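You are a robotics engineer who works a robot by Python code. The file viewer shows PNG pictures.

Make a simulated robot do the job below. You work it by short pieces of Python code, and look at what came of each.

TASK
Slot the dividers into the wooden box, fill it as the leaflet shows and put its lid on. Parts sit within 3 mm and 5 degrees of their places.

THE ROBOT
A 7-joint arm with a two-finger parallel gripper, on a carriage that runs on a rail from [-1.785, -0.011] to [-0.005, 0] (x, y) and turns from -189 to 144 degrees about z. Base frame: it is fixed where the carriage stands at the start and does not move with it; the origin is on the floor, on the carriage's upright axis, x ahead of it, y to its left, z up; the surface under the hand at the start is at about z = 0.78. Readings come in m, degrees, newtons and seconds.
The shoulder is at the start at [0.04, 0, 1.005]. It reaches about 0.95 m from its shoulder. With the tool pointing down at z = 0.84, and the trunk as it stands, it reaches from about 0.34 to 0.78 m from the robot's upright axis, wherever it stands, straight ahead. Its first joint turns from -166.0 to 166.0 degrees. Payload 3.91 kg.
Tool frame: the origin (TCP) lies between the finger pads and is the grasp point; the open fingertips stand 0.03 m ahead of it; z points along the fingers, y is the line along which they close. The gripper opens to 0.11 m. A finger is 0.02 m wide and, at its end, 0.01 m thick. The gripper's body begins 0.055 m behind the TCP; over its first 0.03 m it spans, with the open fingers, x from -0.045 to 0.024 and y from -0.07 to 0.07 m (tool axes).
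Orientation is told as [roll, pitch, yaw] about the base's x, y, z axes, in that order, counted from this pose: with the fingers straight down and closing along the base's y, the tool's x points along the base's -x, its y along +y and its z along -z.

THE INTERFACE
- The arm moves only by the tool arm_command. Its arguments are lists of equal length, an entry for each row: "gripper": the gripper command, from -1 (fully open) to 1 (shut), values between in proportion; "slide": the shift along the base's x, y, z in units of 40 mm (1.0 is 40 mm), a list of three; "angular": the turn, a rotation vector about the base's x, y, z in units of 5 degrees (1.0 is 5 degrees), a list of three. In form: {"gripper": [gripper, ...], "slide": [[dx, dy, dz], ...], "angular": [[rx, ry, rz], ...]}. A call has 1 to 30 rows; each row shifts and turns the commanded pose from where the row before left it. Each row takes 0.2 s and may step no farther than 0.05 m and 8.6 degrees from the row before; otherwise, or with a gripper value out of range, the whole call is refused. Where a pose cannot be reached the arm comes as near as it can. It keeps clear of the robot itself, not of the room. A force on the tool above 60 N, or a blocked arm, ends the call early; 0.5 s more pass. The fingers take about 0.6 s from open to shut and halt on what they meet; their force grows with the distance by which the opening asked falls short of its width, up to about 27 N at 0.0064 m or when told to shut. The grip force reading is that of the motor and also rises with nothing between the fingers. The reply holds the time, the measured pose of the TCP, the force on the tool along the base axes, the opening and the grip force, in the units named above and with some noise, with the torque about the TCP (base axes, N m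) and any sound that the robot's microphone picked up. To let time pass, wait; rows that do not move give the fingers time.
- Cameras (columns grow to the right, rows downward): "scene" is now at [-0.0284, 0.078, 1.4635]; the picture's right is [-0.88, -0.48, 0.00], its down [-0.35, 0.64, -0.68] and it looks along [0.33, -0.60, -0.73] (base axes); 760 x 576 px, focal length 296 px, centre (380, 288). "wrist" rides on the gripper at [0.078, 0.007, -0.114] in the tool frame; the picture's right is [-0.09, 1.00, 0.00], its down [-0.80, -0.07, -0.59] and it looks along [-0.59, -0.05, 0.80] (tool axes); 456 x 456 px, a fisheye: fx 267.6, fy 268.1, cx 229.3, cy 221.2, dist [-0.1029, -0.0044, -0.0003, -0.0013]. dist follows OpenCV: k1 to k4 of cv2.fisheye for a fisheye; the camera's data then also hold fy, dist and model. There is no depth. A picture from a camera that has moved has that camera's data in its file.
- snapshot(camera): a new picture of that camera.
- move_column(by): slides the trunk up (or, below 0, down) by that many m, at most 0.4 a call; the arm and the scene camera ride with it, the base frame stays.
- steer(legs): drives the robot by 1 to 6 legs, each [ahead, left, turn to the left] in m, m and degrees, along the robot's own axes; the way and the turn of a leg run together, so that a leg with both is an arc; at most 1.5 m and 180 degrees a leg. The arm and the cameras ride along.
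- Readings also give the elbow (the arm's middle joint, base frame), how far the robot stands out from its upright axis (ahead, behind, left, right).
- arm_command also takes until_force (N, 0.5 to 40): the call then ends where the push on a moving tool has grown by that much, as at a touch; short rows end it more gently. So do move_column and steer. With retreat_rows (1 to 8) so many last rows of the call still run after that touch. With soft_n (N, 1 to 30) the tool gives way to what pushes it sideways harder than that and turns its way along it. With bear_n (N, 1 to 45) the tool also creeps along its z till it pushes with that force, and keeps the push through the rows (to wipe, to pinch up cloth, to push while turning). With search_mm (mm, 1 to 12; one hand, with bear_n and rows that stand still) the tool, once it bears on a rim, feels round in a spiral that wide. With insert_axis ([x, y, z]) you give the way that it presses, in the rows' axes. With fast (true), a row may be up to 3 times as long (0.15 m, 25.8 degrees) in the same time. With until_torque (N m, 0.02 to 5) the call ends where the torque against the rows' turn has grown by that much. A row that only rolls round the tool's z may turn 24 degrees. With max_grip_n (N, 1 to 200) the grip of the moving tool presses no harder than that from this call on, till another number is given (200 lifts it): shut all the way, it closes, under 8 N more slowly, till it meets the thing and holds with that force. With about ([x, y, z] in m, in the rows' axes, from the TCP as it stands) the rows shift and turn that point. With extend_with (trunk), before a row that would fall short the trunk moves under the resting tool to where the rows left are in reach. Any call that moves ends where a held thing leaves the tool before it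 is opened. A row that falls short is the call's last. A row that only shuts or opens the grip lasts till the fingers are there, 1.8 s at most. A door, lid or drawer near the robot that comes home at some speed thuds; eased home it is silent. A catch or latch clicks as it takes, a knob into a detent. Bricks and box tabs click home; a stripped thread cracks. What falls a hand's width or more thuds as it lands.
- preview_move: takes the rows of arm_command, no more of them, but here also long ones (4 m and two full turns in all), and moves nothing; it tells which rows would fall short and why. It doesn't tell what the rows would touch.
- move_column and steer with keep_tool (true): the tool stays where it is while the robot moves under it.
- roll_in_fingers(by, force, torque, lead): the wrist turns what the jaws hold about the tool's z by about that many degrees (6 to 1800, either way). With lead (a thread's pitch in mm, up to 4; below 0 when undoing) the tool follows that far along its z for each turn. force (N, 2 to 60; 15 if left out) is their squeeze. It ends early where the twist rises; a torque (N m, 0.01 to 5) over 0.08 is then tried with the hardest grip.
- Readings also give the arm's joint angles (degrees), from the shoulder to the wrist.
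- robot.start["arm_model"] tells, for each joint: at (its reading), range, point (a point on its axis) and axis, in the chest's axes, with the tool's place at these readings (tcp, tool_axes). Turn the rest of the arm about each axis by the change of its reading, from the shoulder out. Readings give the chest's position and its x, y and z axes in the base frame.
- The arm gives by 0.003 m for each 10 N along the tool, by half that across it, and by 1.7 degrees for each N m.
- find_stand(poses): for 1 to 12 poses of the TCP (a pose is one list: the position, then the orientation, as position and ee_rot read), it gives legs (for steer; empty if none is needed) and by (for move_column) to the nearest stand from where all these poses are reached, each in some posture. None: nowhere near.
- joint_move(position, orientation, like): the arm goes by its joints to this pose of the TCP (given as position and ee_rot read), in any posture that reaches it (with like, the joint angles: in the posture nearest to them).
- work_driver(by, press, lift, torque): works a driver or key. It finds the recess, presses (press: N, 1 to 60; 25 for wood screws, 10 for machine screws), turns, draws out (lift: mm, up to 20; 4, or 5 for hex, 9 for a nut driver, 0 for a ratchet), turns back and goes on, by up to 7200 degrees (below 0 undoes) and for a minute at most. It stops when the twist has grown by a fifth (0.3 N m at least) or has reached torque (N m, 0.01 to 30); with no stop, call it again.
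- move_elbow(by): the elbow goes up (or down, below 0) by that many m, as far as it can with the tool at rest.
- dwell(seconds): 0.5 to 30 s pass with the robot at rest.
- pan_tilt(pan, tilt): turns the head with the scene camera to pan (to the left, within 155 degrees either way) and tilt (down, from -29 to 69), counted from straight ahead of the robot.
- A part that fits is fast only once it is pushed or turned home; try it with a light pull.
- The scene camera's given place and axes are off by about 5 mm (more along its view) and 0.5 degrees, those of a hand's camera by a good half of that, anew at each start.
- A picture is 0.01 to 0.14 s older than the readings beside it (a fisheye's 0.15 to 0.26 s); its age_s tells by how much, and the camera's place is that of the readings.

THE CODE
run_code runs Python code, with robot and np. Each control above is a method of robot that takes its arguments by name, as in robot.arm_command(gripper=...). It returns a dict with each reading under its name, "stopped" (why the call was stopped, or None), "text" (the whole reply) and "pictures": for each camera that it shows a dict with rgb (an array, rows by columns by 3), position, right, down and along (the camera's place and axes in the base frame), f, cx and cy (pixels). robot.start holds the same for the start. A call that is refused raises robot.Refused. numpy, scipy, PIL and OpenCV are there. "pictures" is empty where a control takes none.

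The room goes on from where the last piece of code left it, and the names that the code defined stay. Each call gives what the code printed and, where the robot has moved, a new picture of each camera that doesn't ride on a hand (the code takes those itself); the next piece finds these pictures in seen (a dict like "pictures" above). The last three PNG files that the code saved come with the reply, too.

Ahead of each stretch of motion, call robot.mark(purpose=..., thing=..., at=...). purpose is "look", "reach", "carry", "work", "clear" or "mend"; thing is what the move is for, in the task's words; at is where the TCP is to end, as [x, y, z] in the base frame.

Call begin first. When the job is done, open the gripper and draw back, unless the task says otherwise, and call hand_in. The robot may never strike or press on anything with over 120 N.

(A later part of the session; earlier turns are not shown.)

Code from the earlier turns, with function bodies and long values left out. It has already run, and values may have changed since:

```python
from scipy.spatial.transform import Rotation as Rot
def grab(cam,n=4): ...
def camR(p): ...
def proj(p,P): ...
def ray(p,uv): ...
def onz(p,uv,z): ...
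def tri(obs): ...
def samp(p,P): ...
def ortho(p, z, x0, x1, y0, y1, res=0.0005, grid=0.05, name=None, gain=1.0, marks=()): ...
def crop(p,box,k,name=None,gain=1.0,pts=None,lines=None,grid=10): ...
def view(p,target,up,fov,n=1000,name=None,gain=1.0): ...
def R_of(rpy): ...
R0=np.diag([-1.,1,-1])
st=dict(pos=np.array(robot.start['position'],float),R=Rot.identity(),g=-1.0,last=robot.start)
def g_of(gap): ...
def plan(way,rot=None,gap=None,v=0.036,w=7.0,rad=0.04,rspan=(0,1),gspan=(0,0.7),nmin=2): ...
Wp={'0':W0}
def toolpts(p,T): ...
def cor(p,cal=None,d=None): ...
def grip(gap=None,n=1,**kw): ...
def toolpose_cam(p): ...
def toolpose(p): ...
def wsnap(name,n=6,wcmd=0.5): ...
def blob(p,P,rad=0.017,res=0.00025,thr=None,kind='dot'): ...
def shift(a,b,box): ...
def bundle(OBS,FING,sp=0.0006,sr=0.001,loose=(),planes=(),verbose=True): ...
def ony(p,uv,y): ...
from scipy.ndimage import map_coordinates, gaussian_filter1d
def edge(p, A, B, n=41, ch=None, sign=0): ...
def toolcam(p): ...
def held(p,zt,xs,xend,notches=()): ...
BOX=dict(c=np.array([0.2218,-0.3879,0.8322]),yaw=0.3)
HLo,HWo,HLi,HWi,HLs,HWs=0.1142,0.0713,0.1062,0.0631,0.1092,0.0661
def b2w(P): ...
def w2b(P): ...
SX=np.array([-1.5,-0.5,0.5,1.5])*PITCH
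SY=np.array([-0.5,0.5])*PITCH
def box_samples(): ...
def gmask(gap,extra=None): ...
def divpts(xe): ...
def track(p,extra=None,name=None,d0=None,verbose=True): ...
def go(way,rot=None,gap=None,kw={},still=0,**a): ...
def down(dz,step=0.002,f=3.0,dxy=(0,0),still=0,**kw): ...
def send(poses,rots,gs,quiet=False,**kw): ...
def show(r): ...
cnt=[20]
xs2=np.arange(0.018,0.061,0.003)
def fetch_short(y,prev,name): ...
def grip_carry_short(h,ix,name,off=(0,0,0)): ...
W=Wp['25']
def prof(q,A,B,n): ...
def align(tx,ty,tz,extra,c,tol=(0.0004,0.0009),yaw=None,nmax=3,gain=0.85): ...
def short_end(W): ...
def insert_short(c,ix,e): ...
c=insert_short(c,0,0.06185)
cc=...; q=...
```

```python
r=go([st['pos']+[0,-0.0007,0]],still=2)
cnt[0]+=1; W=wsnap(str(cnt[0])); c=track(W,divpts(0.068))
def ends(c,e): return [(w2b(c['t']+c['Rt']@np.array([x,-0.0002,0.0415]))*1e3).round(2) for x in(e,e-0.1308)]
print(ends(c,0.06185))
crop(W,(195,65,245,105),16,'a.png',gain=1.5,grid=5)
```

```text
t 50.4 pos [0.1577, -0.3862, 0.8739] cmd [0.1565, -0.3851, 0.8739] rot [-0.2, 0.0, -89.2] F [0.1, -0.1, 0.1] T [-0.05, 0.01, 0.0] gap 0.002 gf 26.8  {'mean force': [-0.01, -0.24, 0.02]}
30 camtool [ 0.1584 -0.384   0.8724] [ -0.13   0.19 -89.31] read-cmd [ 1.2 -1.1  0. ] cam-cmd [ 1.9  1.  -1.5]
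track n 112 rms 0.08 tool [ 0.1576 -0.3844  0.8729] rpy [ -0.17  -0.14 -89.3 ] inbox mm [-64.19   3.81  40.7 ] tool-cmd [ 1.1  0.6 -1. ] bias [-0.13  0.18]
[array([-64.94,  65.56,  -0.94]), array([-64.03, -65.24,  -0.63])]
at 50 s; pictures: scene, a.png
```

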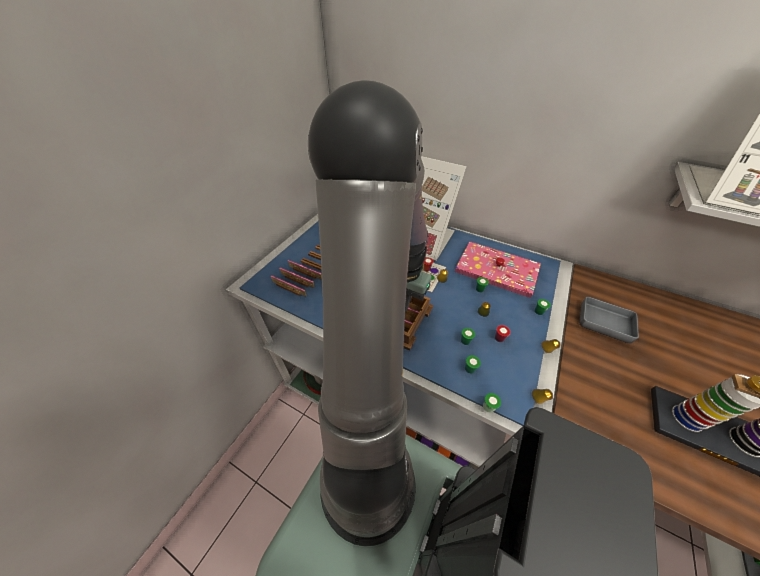

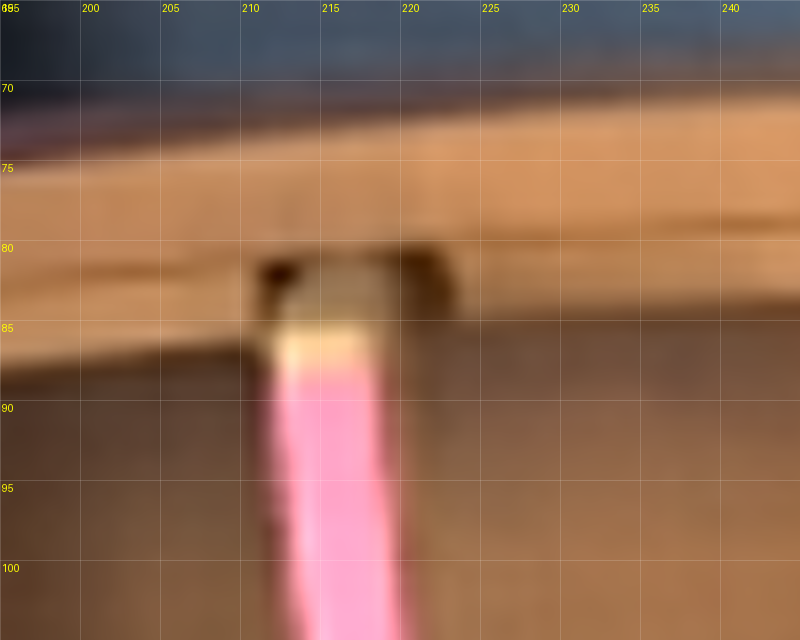

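```python
p0=st['pos'].copy()
P=[p0+[0,-0.0004,0],p0+[0,-0.0004,-0.001]]+[p0+[0,-0.0004,-z] for z in(0.002,0.004,0.006,0.008)]
r=send(P,[st['R']]*len(P),[1]*len(P),until_force=3.5)
if not r['stopped']: r=down(0.040,step=0.004,f=7)
cnt[0]+=1; W=wsnap(str(cnt[0])); c=track(W,divpts(0.068)); print(ends(c,0.06185),short_end(W))
crop(W,(195,65,245,105),16,'b.png',gain=1.5,grid=5)
crop(W,(0,0,456,260),3,'a.png',gain=1.4,grid=0)
```

```text
t 51.9 pos [0.1584, -0.3867, 0.8652] cmd [0.1565, -0.3855, 0.8659] rot [-0.2, 0.1, -89.2] F [0.2, -0.1, -0.1] T [0.01, -0.02, -0.03] gap 0.002 gf 26.9  {}
t 54.3 pos [0.1587, -0.3864, 0.8347] cmd [0.1565, -0.3855, 0.8347] rot [-0.2, 0.1, -89.2] F [-0.5, 0.2, -0.1] T [-0.04, 0.03, 0.0] gap 0.002 gf 26.7 STOP stopped in row 10: the force on the tool changed by as much as was asked; t {}
31 camtool [ 0.159  -0.3847  0.8349] [-2.200e-01  3.000e-02 -8.937e+01] read-cmd [ 2.2 -0.9  0. ] cam-cmd [2.5 0.7 0.2]
track n 79 rms 0.04 tool [ 0.1575 -0.384   0.8346] rpy [-2.00e-01  6.00e-02 -8.95e+01] inbox mm [-64.32   4.22   2.38] tool-cmd [ 1.   1.4 -0.1] bias [0.09 0.17]
[array([-64.88,  66.11, -39.06]), array([-64.43, -64.69, -39.19])] 0.05950000000000021
at 54 s; pictures: scene, b.png, a.png
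```

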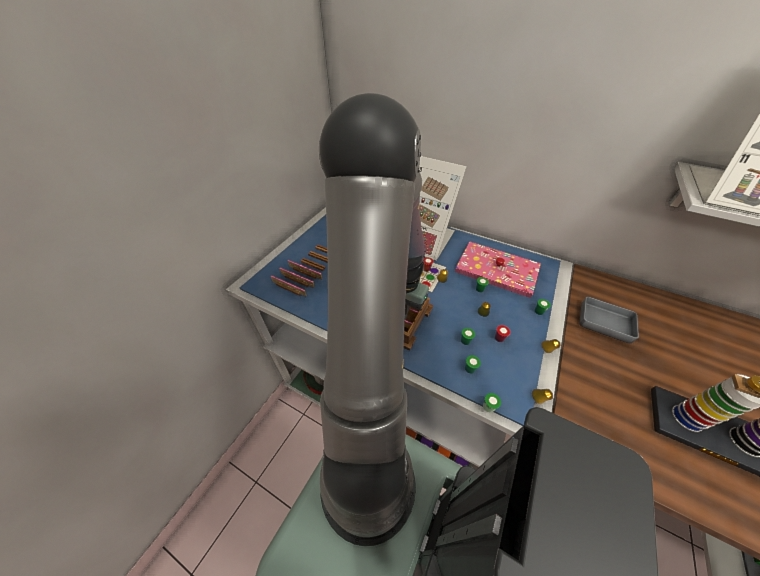

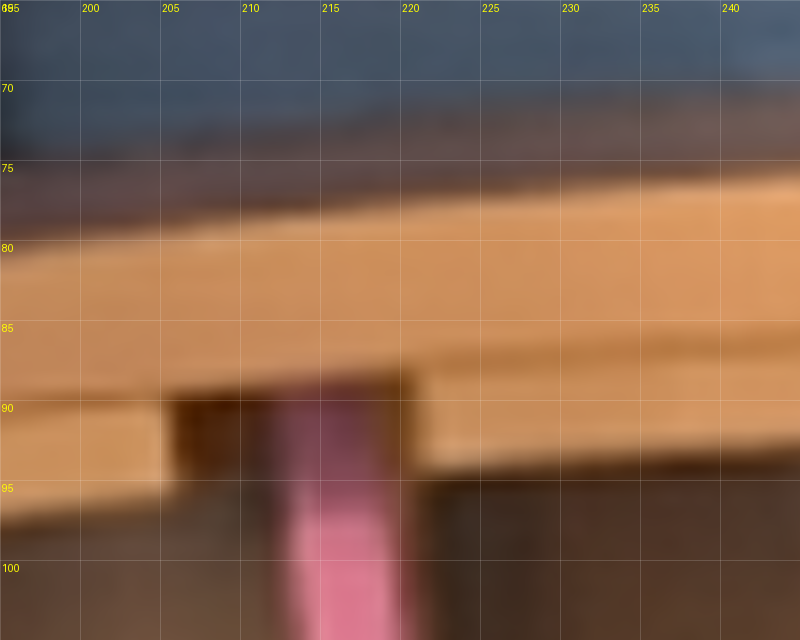

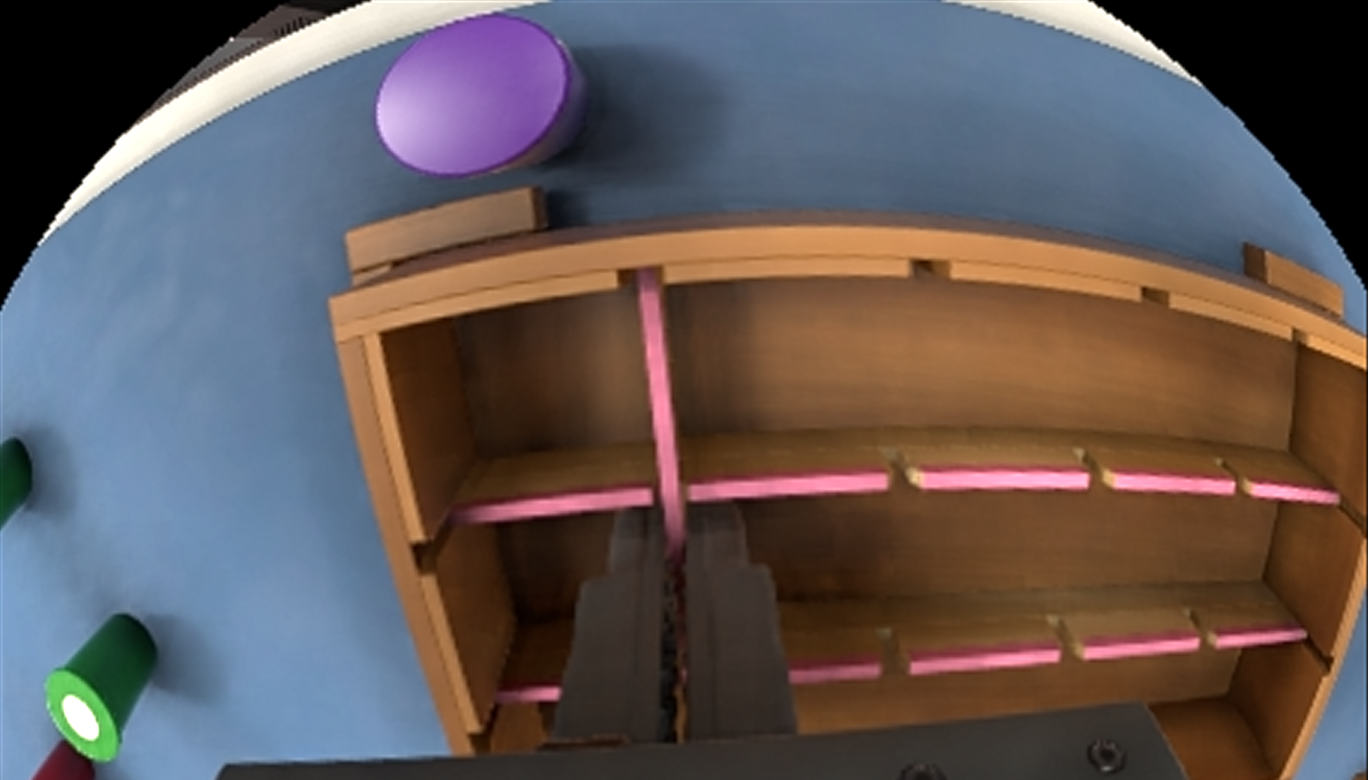

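```python
r=down(0.007,step=0.0015,f=15)
cnt[0]+=1; W=wsnap(str(cnt[0])); c=track(W,divpts(0.068)); print(ends(c,0.06185),short_end(W))
held(W,0.0165,xs2[:10],0.066)
```

```text
t 56.0 pos [0.1597, -0.3864, 0.8356] cmd [0.1565, -0.3855, 0.8356] rot [-0.2, 0.0, -89.2] F [0.3, -0.5, 1.3] T [0.04, -0.03, 0.0] gap 0.002 gf 26.6 STOP stopped in row 5: the force on the tool changed by as much as was asked; th {}
32 camtool [ 0.1569 -0.3869  0.8331] [ -0.15   0.09 -89.26] read-cmd [ 3.2 -0.9  0. ] cam-cmd [ 0.5 -1.5 -2.5]
track n 78 rms 0.04 tool [ 0.1576 -0.3845  0.8345] rpy [-1.700e-01  4.000e-02 -8.959e+01] inbox mm [-64.23   3.71   2.33] tool-cmd [ 1.1  0.9 -1.1] bias [0.09 0.18]
[array([-64.68,  65.59, -39.12]), array([-64.42, -65.21, -39.22])] 0.059900000000000224
y0 -0.31 mm slope 0.45 deg width 3.15 end 66.32 notch edges []
at 56 s; pictures: scene
```

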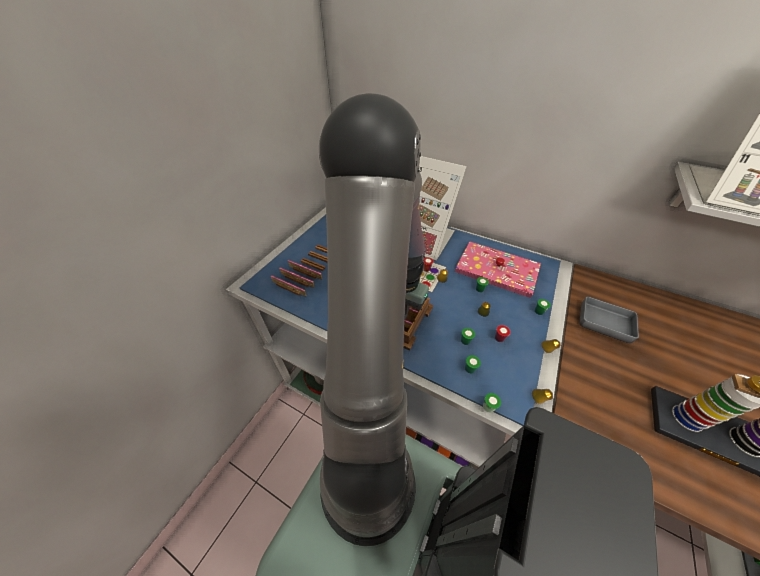

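```python
def fetch_short(y,prev,name):
    robot.mark(purpose='clear',thing=prev,at=[st['pos'][0],st['pos'][1],0.89])
    r=grip(0.02,n=1)
    robot.mark(purpose='reach',thing=name,at=[0.5125,y,0.8275])
    p0=st['pos'].copy()
    r=go([(p0[0],p0[1],0.90),(0.5115,y,0.90),(0.5115,y,0.8275)],rot=[0,0,0.3],still=2,rspan=(0.13,0.80),v=0.03); print(r['joint angles'])
    cnt[0]+=1; W=wsnap(str(cnt[0])); crop(W,(140,0,380,255),3,'a.png',gain=1.4,grid=0)
    k,_,_=held(W,0.0165,xs2,0.066); e=short_end(W)+0.00155; print('end',e)
    return k,e,None
h=fetch_short(-0.4060,'first short divider','second short divider')
```

```text
t 56.6 pos [0.1597, -0.3864, 0.8356] cmd [0.1565, -0.3855, 0.8356] rot [-0.2, 0.1, -89.2] F [0.6, 0.6, 0.8] T [0.01, -0.01, -0.02] gap 0.0199 gf 0.0  {'mean force': [0.24, 0.04, 0.08]}
t 61.6 pos [0.5162, -0.4071, 0.8255] cmd [0.5115, -0.406, 0.8275] rot [0.0, 0.1, 0.4] F [-0.2, -0.1, 0.3] T [0.01, 0.02, 0.03] gap 0.0199 gf 0.2  {'mean force': [0.15, 0.02, -0.19]}
[45.5, 50.9, 8.3, 76.6, -8.1, 53.2, -35.8]
33 camtool [ 0.5157 -0.407   0.8252] [-0.    0.19  0.29] read-cmd [ 4.7 -1.1 -2. ] cam-cmd [ 4.2 -1.  -2.3]
y0 0.57 mm slope -0.00 deg width 3.37 end 67.94 notch edges []
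end 0.06735000000000038
at 62 s; pictures: scene, a.png
```

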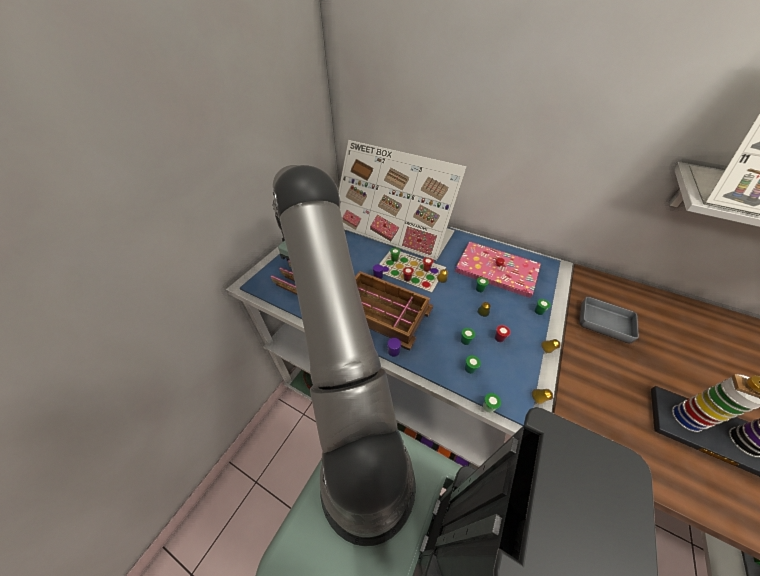

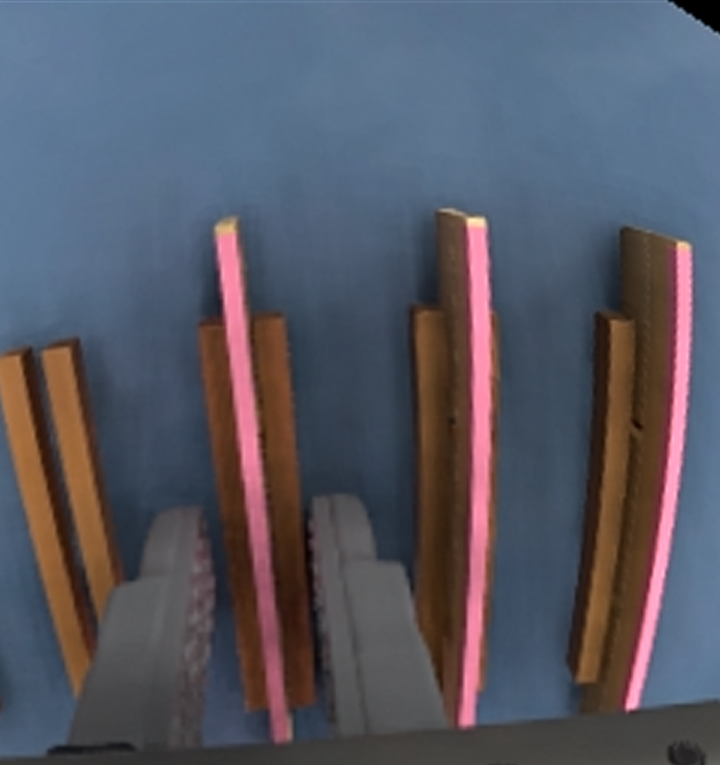

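```python
def grip_carry_short(h,ix,name,off=(-0.001,-0.0005,0.0005)):
    k,e,_=h
    dx=0 if abs(e-0.0654)<0.0035 else -(e-0.0654)*0.5
    dy=0 if abs(k[1])<0.0008 else k[1]
    if dx or dy:
        p=st['pos']+[dx,dy,0]; send([p],[st['R']],[g_of(0.014)])
    r=grip()
    tgt=b2w([SX[ix],0.0654-e-dx,0.0465])+np.array(off)
    robot.mark(purpose='carry',thing=name,at=[tgt[0],tgt[1],0.833])
    p0=st['pos'].copy()
    r=go([(p0[0],p0[1],0.925),(tgt[0],tgt[1],0.925),tgt],rot=[0,0,-89.8],still=3,rad=0.05,rspan=(0.13,0.92)); print(r['joint angles'])
    cnt[0]+=1; W=wsnap(str(cnt[0])); c=track(W,divpts(0.07)); held(W,0.0165,xs2,0.066); e=short_end(W)+0.00155; print('end',e,ends(c,e))
    crop(W,(0,0,456,260),3,'a.png',gain=1.4,grid=0); crop(W,(195,55,245,105),14,'b.png',gain=1.5,grid=5)
    return c,e
c,e=grip_carry_short(h,1,'second short divider')
```

```text
t 62.6 pos [0.5163, -0.4066, 0.8255] cmd [0.5115, -0.406, 0.8275] rot [0.0, 0.2, 0.4] F [-0.3, 1.6, 0.0] T [0.06, 0.0, 0.01] gap 0.0155 gf 26.9  {'mean force': [-0.17, 0.68, -0.07]}
t 67.1 pos [0.2014, -0.3904, 0.8778] cmd [0.1993, -0.3905, 0.8792] rot [-0.2, 0.1, -89.7] F [0.4, 0.0, 0.1] T [-0.03, 0.0, 0.02] gap 0.002 gf 26.9  {'mean force': [-0.02, -0.26, -0.21]}
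[54.4, 22.2, -15.1, 121.2, 9.2, 37.8, 13.9]
34 camtool [ 0.2008 -0.3899  0.8764] [ -0.16   0.15 -89.61] read-cmd [ 2.1  0.1 -1.4] cam-cmd [ 1.6  0.6 -2.8]
track n 117 rms 0.05 tool [ 0.2006 -0.3891  0.877 ] rpy [-1.800e-01 -8.000e-02 -8.993e+01] inbox mm [-21.25  -1.04  44.81] tool-cmd [ 1.3  1.4 -2.2] bias [-0.07  0.2 ]
y0 -0.10 mm slope 0.11 deg width 3.04 end 68.20 notch edges []
end 0.0679500000000004 [array([-21.3 ,  66.86,   3.22]), array([-21.83, -63.94,   3.39])]
at 67 s; pictures: scene, a.png, b.png
```

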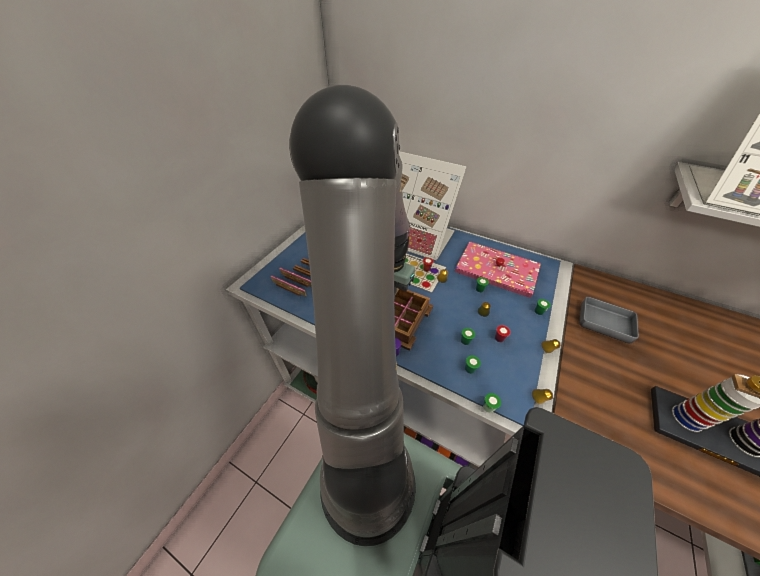

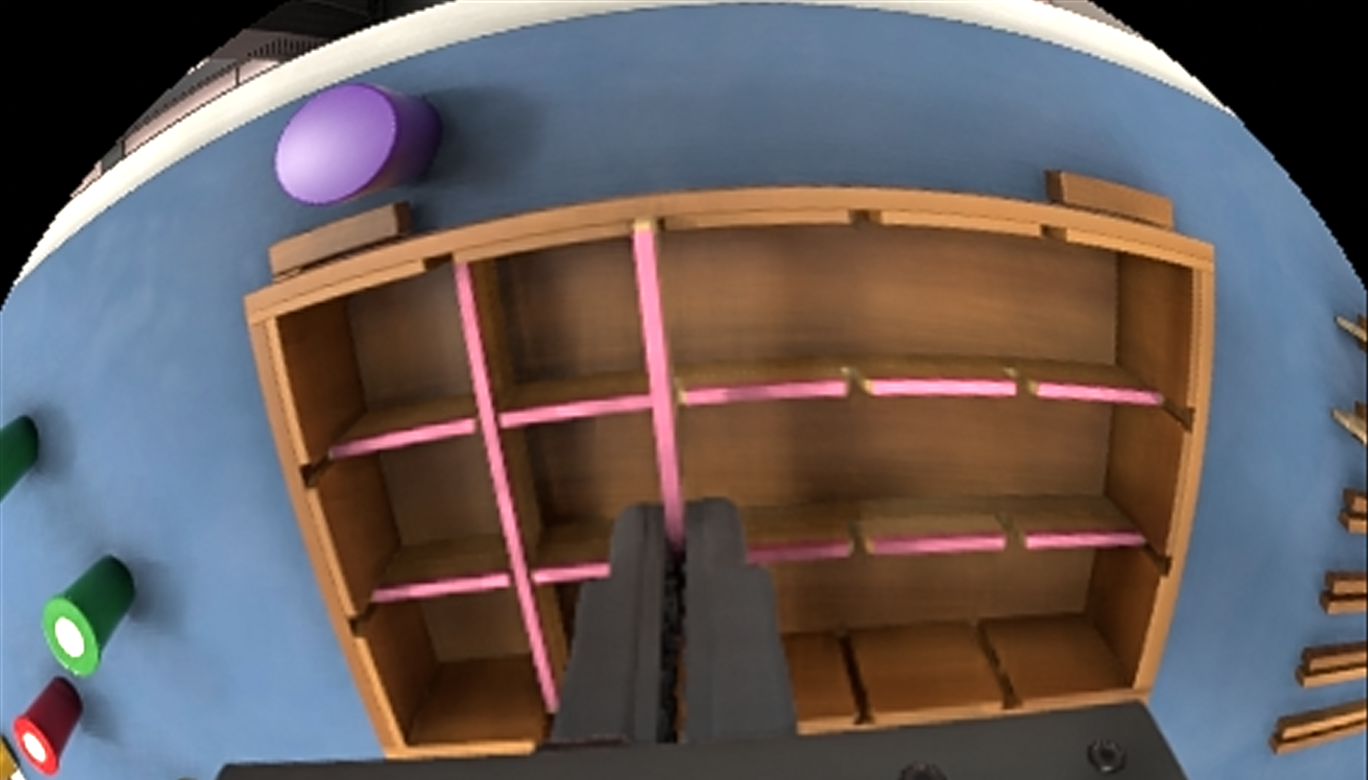

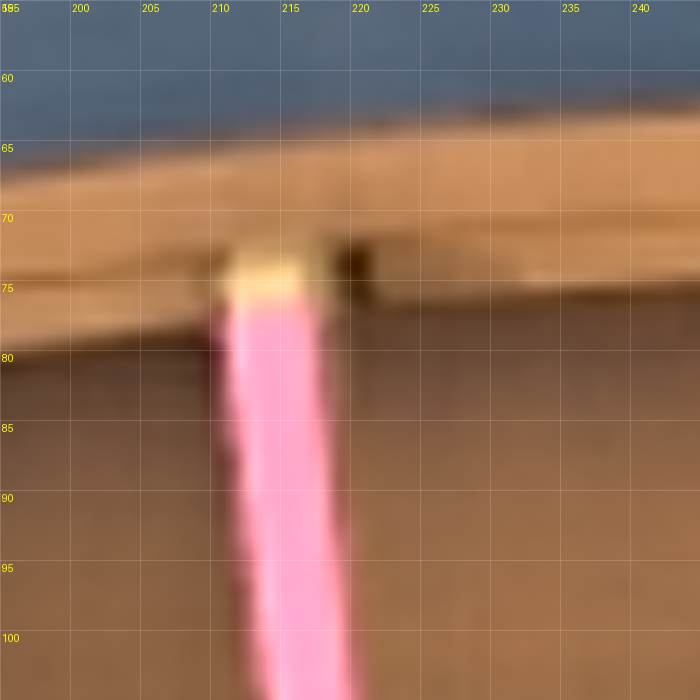

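```python
def insert_short(c,ix,e,tz=0.044):
    c,ok=align(SX[ix]+0.0002,0.0650-e,tz,divpts(0.07),c,tol=(0.001,0.0004),yaw=None,gain=1.0); print('aligned',ok,ends(c,e))
    if not ok: return c
    r=down(0.010,step=0.002,f=3)
    if not r['stopped']: r=down(0.042,step=0.004,f=9)
    cnt[0]+=1; W=wsnap(str(cnt[0])); c=track(W,divpts(0.07)); print('pink end',short_end(W),ends(c,e))
    crop(W,(0,0,456,260),3,'a.png',gain=1.4,grid=0); crop(W,(195,55,245,105),14,'b.png',gain=1.5,grid=5); return c
c=insert_short(c,1,e)
```

```text
t 68.0 pos [0.2013, -0.3943, 0.8776] cmd [0.1992, -0.3924, 0.8784] rot [-0.2, 0.1, -89.7] F [-0.7, 0.1, -0.3] T [0.05, 0.0, 0.0] gap 0.002 gf 26.8  {'mean force': [-0.11, -0.23, -0.33]}
35 camtool [ 0.2016 -0.3919  0.8762] [-1.900e-01  1.000e-02 -8.972e+01] read-cmd [ 2.1 -1.9 -0.8] cam-cmd [ 2.4  0.5 -2.2]
track n 119 rms 0.05 tool [ 0.2    -0.3916  0.8773] rpy [-1.900e-01  2.000e-02 -9.003e+01] inbox mm [-21.78  -3.61  45.12] tool-cmd [ 0.9  0.8 -1.1] bias [-0.02  0.19]
t 68.9 pos [0.2012, -0.3928, 0.8757] cmd [0.1996, -0.3917, 0.8773] rot [-0.2, 0.1, -89.7] F [-0.4, 0.1, -0.6] T [-0.02, 0.0, -0.03] gap 0.002 gf 26.8  {'mean force': [-0.14, -0.18, 0.08]}
36 camtool [ 0.2011 -0.3919  0.8759] [-2.000e-01  8.000e-02 -8.963e+01] read-cmd [ 1.6 -1.1 -1.6] cam-cmd [ 1.5 -0.2 -1.4]
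track n 118 rms 0.05 tool [ 0.2012 -0.391   0.8762] rpy [ -0.2   -0.09 -89.93] inbox mm [-20.61  -2.99  43.98] tool-cmd [ 1.6  0.7 -1.1] bias [-0.04  0.23]
aligned True [array([-20.68,  64.89,   2.37]), array([-21.22, -65.91,   2.59])]
t 70.3 pos [0.2021, -0.3925, 0.8651] cmd [0.1996, -0.3917, 0.8673] rot [0.0, 0.1, -89.6] F [-0.9, 0.2, 0.0] T [-0.02, -0.01, 0.03] gap 0.002 gf 26.8  {}
t 72.8 pos [0.202, -0.392, 0.8367] cmd [0.1996, -0.3917, 0.8367] rot [-0.1, 0.1, -89.7] F [-0.2, 0.3, 0.9] T [0.0, 0.0, -0.03] gap 0.002 gf 27.3 STOP stopped in row 10: the force on the tool changed by as much as was asked; t {}
37 camtool [ 0.202  -0.3922  0.8352] [-1.600e-01  4.000e-02 -8.966e+01] read-cmd [ 2.4 -0.3  0. ] cam-cmd [ 2.5 -0.4 -1.5]
track n 105 rms 0.05 tool [ 0.2005 -0.3901  0.836 ] rpy [-1.400e-01  6.000e-02 -8.971e+01] inbox mm [-21.28  -2.13   3.82] tool-cmd [ 0.9  1.6 -0.7] bias [-0.06  0.16]
pink end 0.06600000000000039 [array([-21.57,  65.86, -37.61]), array([-21.6 , -64.94, -37.75])]
at 73 s; pictures: scene, a.png, b.png
```

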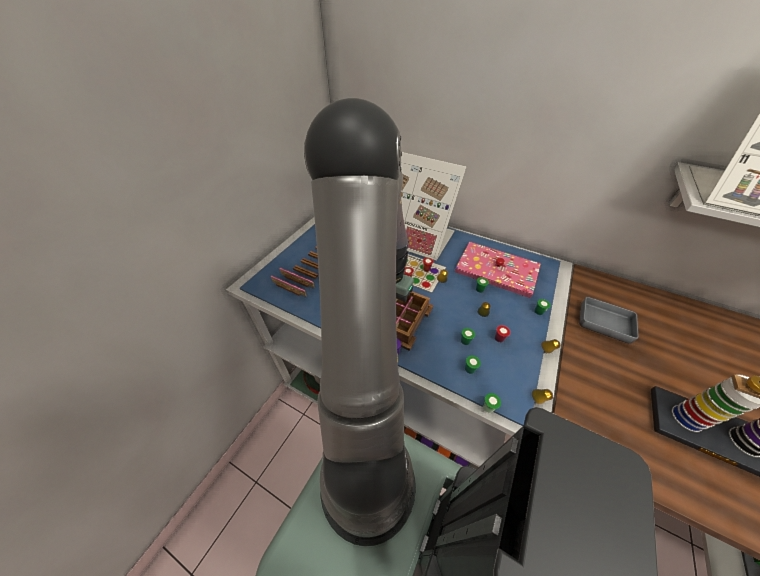

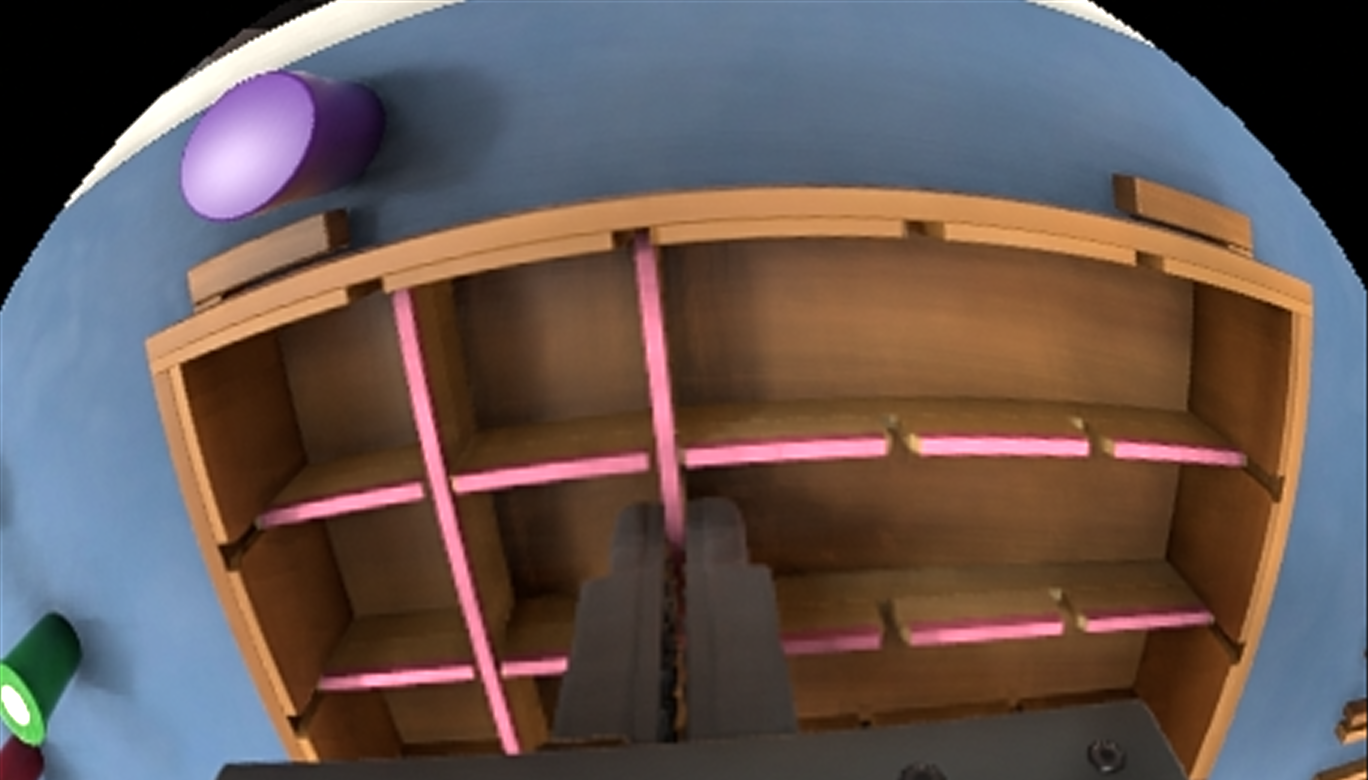

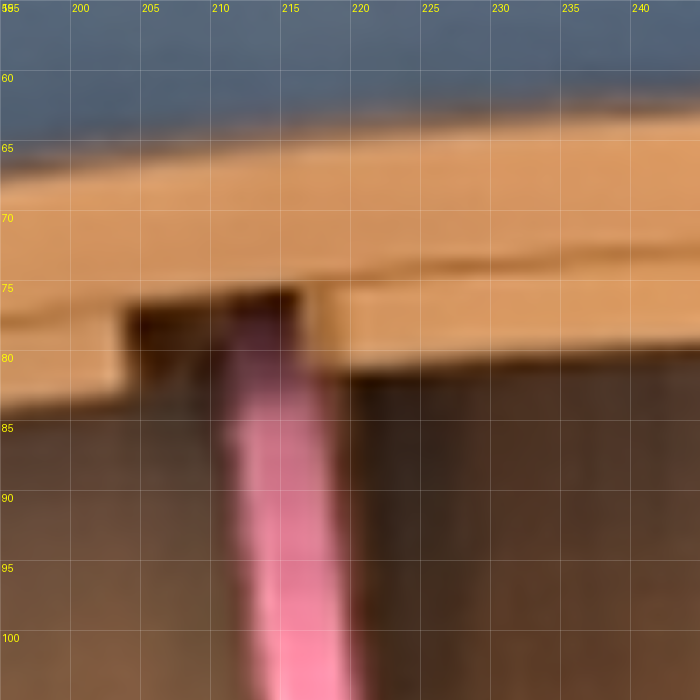

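```python
def topline(c,axis,pos,ss,z0=-0.0165):
    out=[]
    for s in ss:
        P=b2w([pos,s,z0]) if axis=='x' else b2w([s,pos,z0]); n=np.array([1.,0,0]) if axis=='x' else np.array([0,1.,0])
        t=np.linspace(-0.006,0.006,61); uv=proj(c,P+t[:,None]*n)
        v=np.stack([map_coordinates(c['rgb'][...,k],[uv[:,1],uv[:,0]],order=1) for k in range(3)],-1)
        f=v[:,2]+v[:,0]-1.3*v[:,1]; f=v[:,2]; w=np.clip(f-(f.max()+np.median(f))/2,0,None); tm=(t*w).sum()/w.sum()
        d=P+tm*n-c['position']; k=0 if axis=='x' else 1
        Q=c['position']+d*(P[k]-c['position'][k])/d[k]; out.append((Q[2]-BOX['c'][2])*1e3)
    return np.round(out,1)
print('short1',topline(c,'x',SX[0],[0.05,0.04,0.03,0.005,-0.005,-0.03]))
print('long near',topline(c,'y',SY[1],[-0.085,-0.045,0,0.045,0.085]))
print('long far',topline(c,'y',SY[0],[-0.085,0.045,0.085]))
```

```text
short1 [-15.3 -15.3 -15.4 -15.6 -15.5 -15.8]
long near [-15.3 -15.1 -15.3 -14.9 -14.8]
long far [-15.4 -15.5 -15.1]
at 73 s; pictures: none, as the robot has not moved
```

```python
def fetch_short(y,prev,name,z=0.831):
    robot.mark(purpose='clear',thing=prev,at=[st['pos'][0],st['pos'][1],0.89])
    r=grip(0.02,n=1)
    robot.mark(purpose='reach',thing=name,at=[0.5125,y,z])
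    p0=st['pos'].copy()
    r=go([(p0[0],p0[1],0.90),(0.5105,y,0.90),(0.5105,y,z)],rot=[0,0,0.3],still=2,rspan=(0.14,0.80),v=0.03); print(r['joint angles'])
    cnt[0]+=1; W=wsnap(str(cnt[0])); crop(W,(140,0,380,255),3,'a.png',gain=1.4,grid=0)
    k,_,_=held(W,0.0195,xs2,0.066); e=short_end(W)+0.00155; print('end',e)
    return k,e,None
h=fetch_short(-0.3655,'second short divider','third short divider')
```

```text
t 73.3 pos [0.202, -0.392, 0.8366] cmd [0.1996, -0.3917, 0.8367] rot [-0.1, 0.1, -89.7] F [0.4, 0.4, -0.2] T [0.01, 0.04, 0.01] gap 0.0202 gf 0.0  {'mean force': [-0.42, -0.02, 0.08]}
t 78.2 pos [0.512, -0.368, 0.8315] cmd [0.5105, -0.3655, 0.831] rot [0.0, 0.2, 0.3] F [-0.7, 0.3, -0.3] T [-0.01, 0.02, -0.01] gap 0.0202 gf 0.0  {'mean force': [0.1, -0.38, 0.09]}
[42.8, 46.4, 7.5, 84.5, -7.2, 49.5, -33.2]
38 camtool [ 0.5118 -0.3682  0.8307] [-0.18  0.1   0.22] read-cmd [ 1.5 -2.5  0.5] cam-cmd [ 1.3 -2.7 -0.3]
y0 0.47 mm slope 0.04 deg width 3.34 end 64.04 notch edges []
end 0.06415000000000029
at 78 s; pictures: scene, a.png
```

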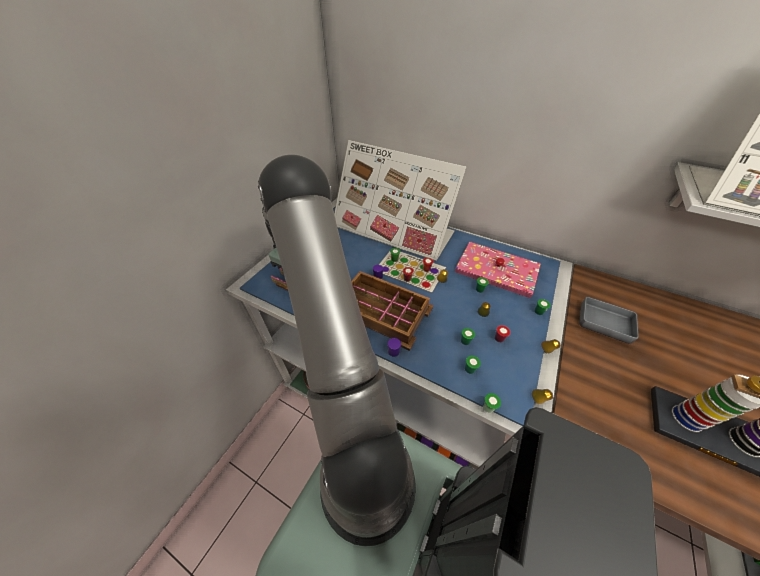

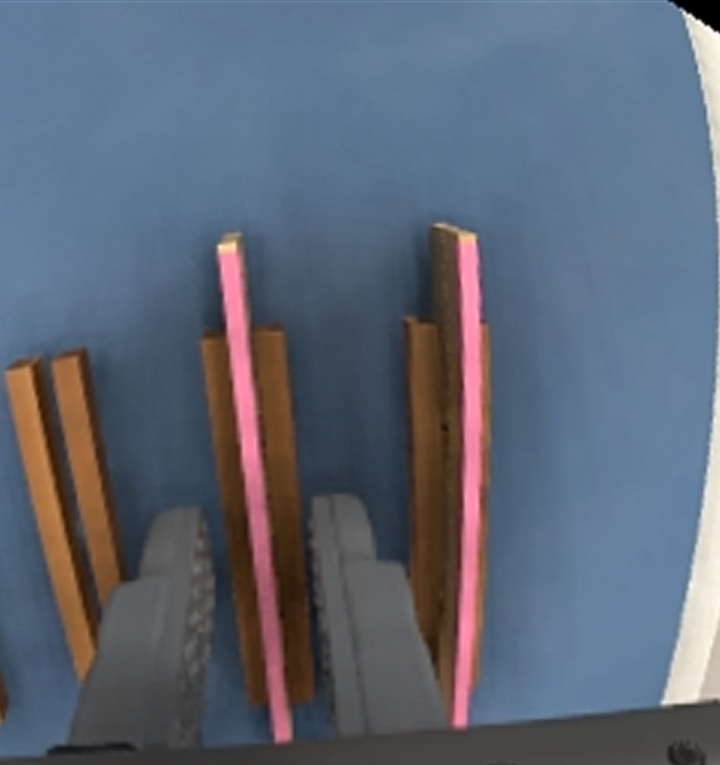

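```python
def ztool(W,y0):
    q=toolcam(W); zs=[]
    for x in(0.03,0.04,0.05):
        t=np.linspace(0.032,0.052,201); uv=proj(q,np.stack([np.full_like(t,x),t,np.full_like(t,0.018)],-1))
        f=map_coordinates(q['rgb'][...,0],[uv[:,1],uv[:,0]],order=1); w=np.clip(f-(f.max()+np.median(f)*1.3)/2,0,None); ym=(t*w).sum()/w.sum()
        cy,cz=q['position'][1],q['position'][2]
        zs.append(cz+(0.018-cz)*0.0404/(ym-y0))
    return np.mean(zs)
for n,y0 in(('24',-0.0004),('33',0.00057),('38',0.00047)): print(n,ztool(Wp[n],y0))
def grip_carry_short(h,ix,name,off=(-0.001,-0.0015,0.0015),zt=0.021):
    k,e,_=h
    dx=0 if abs(e-0.0654)<0.0035 else -(e-0.0654)*0.5
    dy=0 if abs(k[1])<0.0008 else k[1]
    if dx or dy:
        p=st['pos']+[dx,dy,0]; send([p],[st['R']],[g_of(0.014)])
    r=grip()
    if r['finger_gap']>0.005: print('not on the divider'); return None,None
    tgt=b2w([SX[ix],0.0650-e-dx,zt+0.0285])+np.array(off)
    robot.mark(purpose='carry',thing=name,at=[tgt[0],tgt[1],0.836])
    p0=st['pos'].copy()
    r=go([(p0[0],p0[1],0.925),(tgt[0],tgt[1],0.925),tgt],rot=[0,0,-89.6],still=3,rad=0.05,rspan=(0.13,0.92)); print(r['joint angles'])
    cnt[0]+=1; W=wsnap(str(cnt[0])); c=track(W,divpts(0.07)); held(W,zt,xs2,0.066); e=0.0762-(0.0762-short_end(W)-0.00155)*(zt+0.114)/0.1305; print('end',e,ends(c,e))
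    crop(W,(0,0,456,260),3,'a.png',gain=1.4,grid=0); crop(W,(195,55,245,105),14,'b.png',gain=1.5,grid=5)
    return c,e
c,e=grip_carry_short(h,2,'third short divider')
```

```text
24 0.015521211622471573
33 0.014128664849027481
38 0.019337698713564
t 78.8 pos [0.5119, -0.368, 0.8316] cmd [0.5105, -0.3655, 0.831] rot [0.0, 0.2, 0.3] F [0.4, -0.4, -0.6] T [-0.03, -0.01, -0.01] gap 0.0022 gf 26.8  {'mean force': [-0.08, 0.25, 0.7]}
t 83.3 pos [0.243, -0.3925, 0.8826] cmd [0.2423, -0.3884, 0.8832] rot [0.0, 0.0, -89.6] F [0.2, -1.0, -0.7] T [-0.01, 0.03, -0.02] gap 0.0022 gf 26.9  {'mean force': [0.07, 0.03, -0.72]}
[50.7, 23.8, -14.1, 117.3, 8.8, 39.9, 19.2]
39 camtool [ 0.2433 -0.3936  0.8814] [ -0.11   0.09 -89.67] read-cmd [ 0.7 -4.1 -0.6] cam-cmd [ 1.  -5.1 -1.8]
track n 119 rms 0.05 tool [ 0.2416 -0.391   0.8828] rpy [-6.000e-02 -1.300e-01 -8.971e+01] inbox mm [19.82 -3.17 50.56] tool-cmd [-0.7 -2.5 -0.4] bias [-0.07  0.14]
y0 -0.32 mm slope 0.08 deg width 3.20 end 63.78 notch edges []
end 0.06363103448275893 [array([19.58, 60.37,  8.92]), array([ 19.57, -70.43,   9.21])]
at 83 s; pictures: scene, a.png, b.png
```

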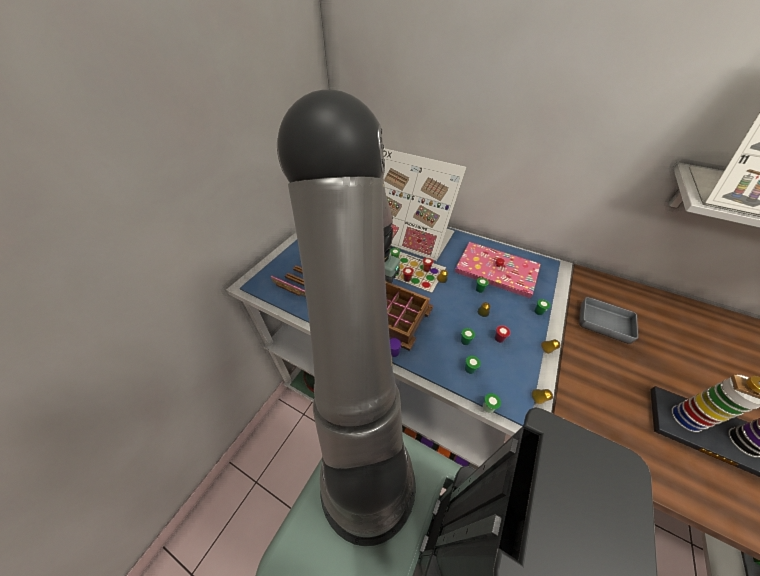

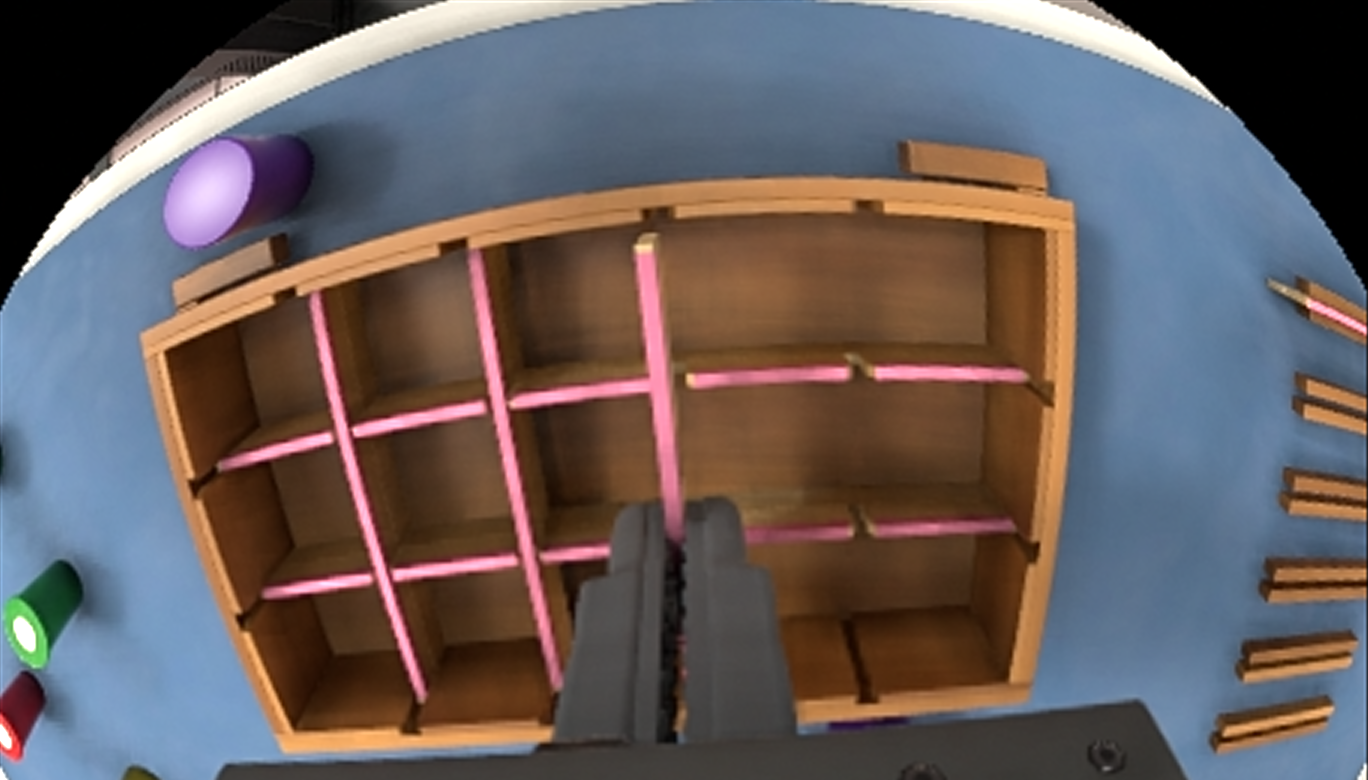

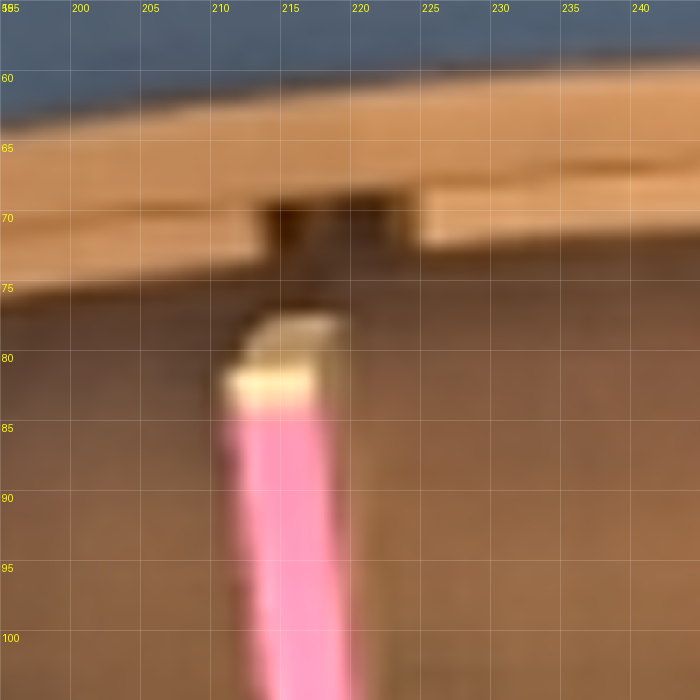

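```python
c=insert_short(c,2,0.0638,tz=0.0465)
```

```text
t 84.3 pos [0.2452, -0.387, 0.8796] cmd [0.2443, -0.3841, 0.8791] rot [0.0, 0.0, -89.6] F [-0.4, 1.1, -0.8] T [0.02, 0.0, 0.04] gap 0.0022 gf 26.9  {'mean force': [0.27, -0.32, -0.42]}
40 camtool [ 0.2458 -0.3873  0.8783] [ -0.18   0.11 -89.62] read-cmd [ 0.9 -2.9  0.5] cam-cmd [ 1.5 -3.3 -0.9]
track n 116 rms 0.07 tool [ 0.2447 -0.3862  0.8788] rpy [ -0.1   -0.12 -89.67] inbox mm [22.93  1.61 46.62] tool-cmd [ 0.5 -2.1 -0.3] bias [-0.14  0.13]
t 85.2 pos [0.2469, -0.3873, 0.8798] cmd [0.2431, -0.3845, 0.879] rot [0.0, 0.0, -89.6] F [-1.0, 0.0, -0.2] T [-0.02, -0.01, 0.0] gap 0.0022 gf 27.3  {'mean force': [0.44, -0.07, -0.33]}
41 camtool [ 0.245  -0.3864  0.8784] [-1.700e-01 -4.000e-02 -8.968e+01] read-cmd [ 3.8 -2.8  0.8] cam-cmd [ 1.9 -2.  -0.6]
track n 116 rms 0.08 tool [ 0.2442 -0.3853  0.8787] rpy [-1.100e-01 -4.000e-02 -8.969e+01] inbox mm [22.44  2.49 46.49] tool-cmd [ 1.1 -0.8 -0.3] bias [-0.15  0.13]
t 86.1 pos [0.2468, -0.3873, 0.8798] cmd [0.2424, -0.3858, 0.879] rot [0.0, 0.0, -89.6] F [0.0, -0.5, -0.2] T [-0.03, -0.02, 0.02] gap 0.0022 gf 26.9  {'mean force': [0.0, 0.09, -0.27]}
42 camtool [ 0.245  -0.3864  0.8784] [-1.700e-01 -5.000e-02 -8.968e+01] read-cmd [ 4.4 -1.5  0.8] cam-cmd [ 2.6 -0.7 -0.6]
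track n 116 rms 0.09 tool [ 0.2442 -0.3854  0.8787] rpy [-1.000e-01 -5.000e-02 -8.969e+01] inbox mm [22.45  2.39 46.52] tool-cmd [ 1.8  0.4 -0.3] bias [-0.17  0.07]
aligned False [array([22.16, 66.16,  4.97]), array([ 22.19, -64.64,   5.08])]
at 86 s; pictures: scene
```

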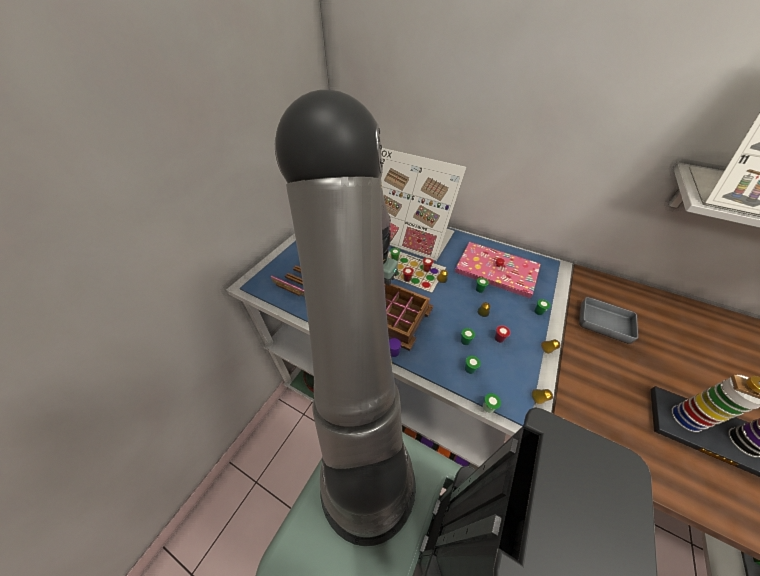

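```python
go([st['pos']+[-0.0003,-0.0009,-0.0006]],still=2)
cnt[0]+=1; c=track(wsnap(str(cnt[0])),divpts(0.07)); print(ends(c,0.0638))
```

```text
t 87.0 pos [0.245, -0.39, 0.8765] cmd [0.2421, -0.3867, 0.8784] rot [0.0, 0.0, -89.6] F [-0.2, 0.7, -0.4] T [0.0, 0.0, 0.02] gap 0.0022 gf 27.0  {'mean force': [0.16, 0.12, -0.25]}
43 camtool [ 0.245  -0.388   0.8772] [-7.00e-02  3.00e-02 -8.97e+01] read-cmd [ 2.9 -3.3 -1.9] cam-cmd [ 2.9 -1.3 -1.3]
track n 116 rms 0.07 tool [ 0.2437 -0.3867  0.8778] rpy [-6.000e-02 -1.300e-01 -8.967e+01] inbox mm [21.95  1.07 45.58] tool-cmd [ 1.7 -0.  -0.6] bias [-0.15  0.14]
[array([21.68, 64.78,  3.94]), array([ 21.74, -66.02,   4.23])]
at 87 s; pictures: scene
```

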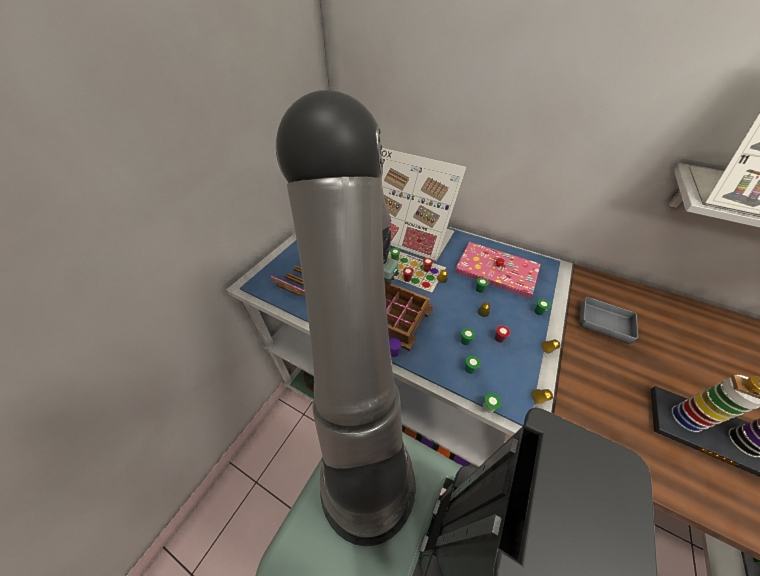

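```python
def lower_short(e):
    r=down(0.008,step=0.002,f=3)
    if not r['stopped']: r=down(0.042,step=0.004,f=9)
    cnt[0]+=1; W=wsnap(str(cnt[0])); c=track(W,divpts(0.07)); print('pink end',short_end(W),ends(c,e))
    crop(W,(0,0,456,260),3,'a.png',gain=1.4,grid=0); return c
c=lower_short(0.0638)
```

```text
t 88.3 pos [0.2457, -0.3884, 0.8695] cmd [0.2421, -0.3867, 0.8704] rot [0.0, 0.0, -89.6] F [-0.8, -0.6, -0.7] T [0.02, 0.03, 0.04] gap 0.0022 gf 27.1  {}
t 91.1 pos [0.2451, -0.3889, 0.8372] cmd [0.2421, -0.3867, 0.8372] rot [0.0, 0.1, -89.6] F [0.5, 0.6, 0.4] T [0.01, -0.02, 0.03] gap 0.0022 gf 26.7 STOP stopped in row 11: the force on the tool changed by as much as was asked; t {}
44 camtool [ 0.2449 -0.3883  0.8358] [ -0.11  -0.   -89.61] read-cmd [ 3.  -2.2  0. ] cam-cmd [ 2.8 -1.6 -1.4]
track n 99 rms 0.06 tool [ 0.2432 -0.3861  0.836 ] rpy [-1.300e-01  3.000e-02 -8.966e+01] inbox mm [21.44  1.73  3.79] tool-cmd [ 1.1  0.6 -1.2] bias [-0.04  0.12]
pink end 0.06180000000000028 [array([ 21.1 ,  65.55, -37.67]), array([ 21.2 , -65.25, -37.74])]
at 91 s; pictures: scene, a.png
```

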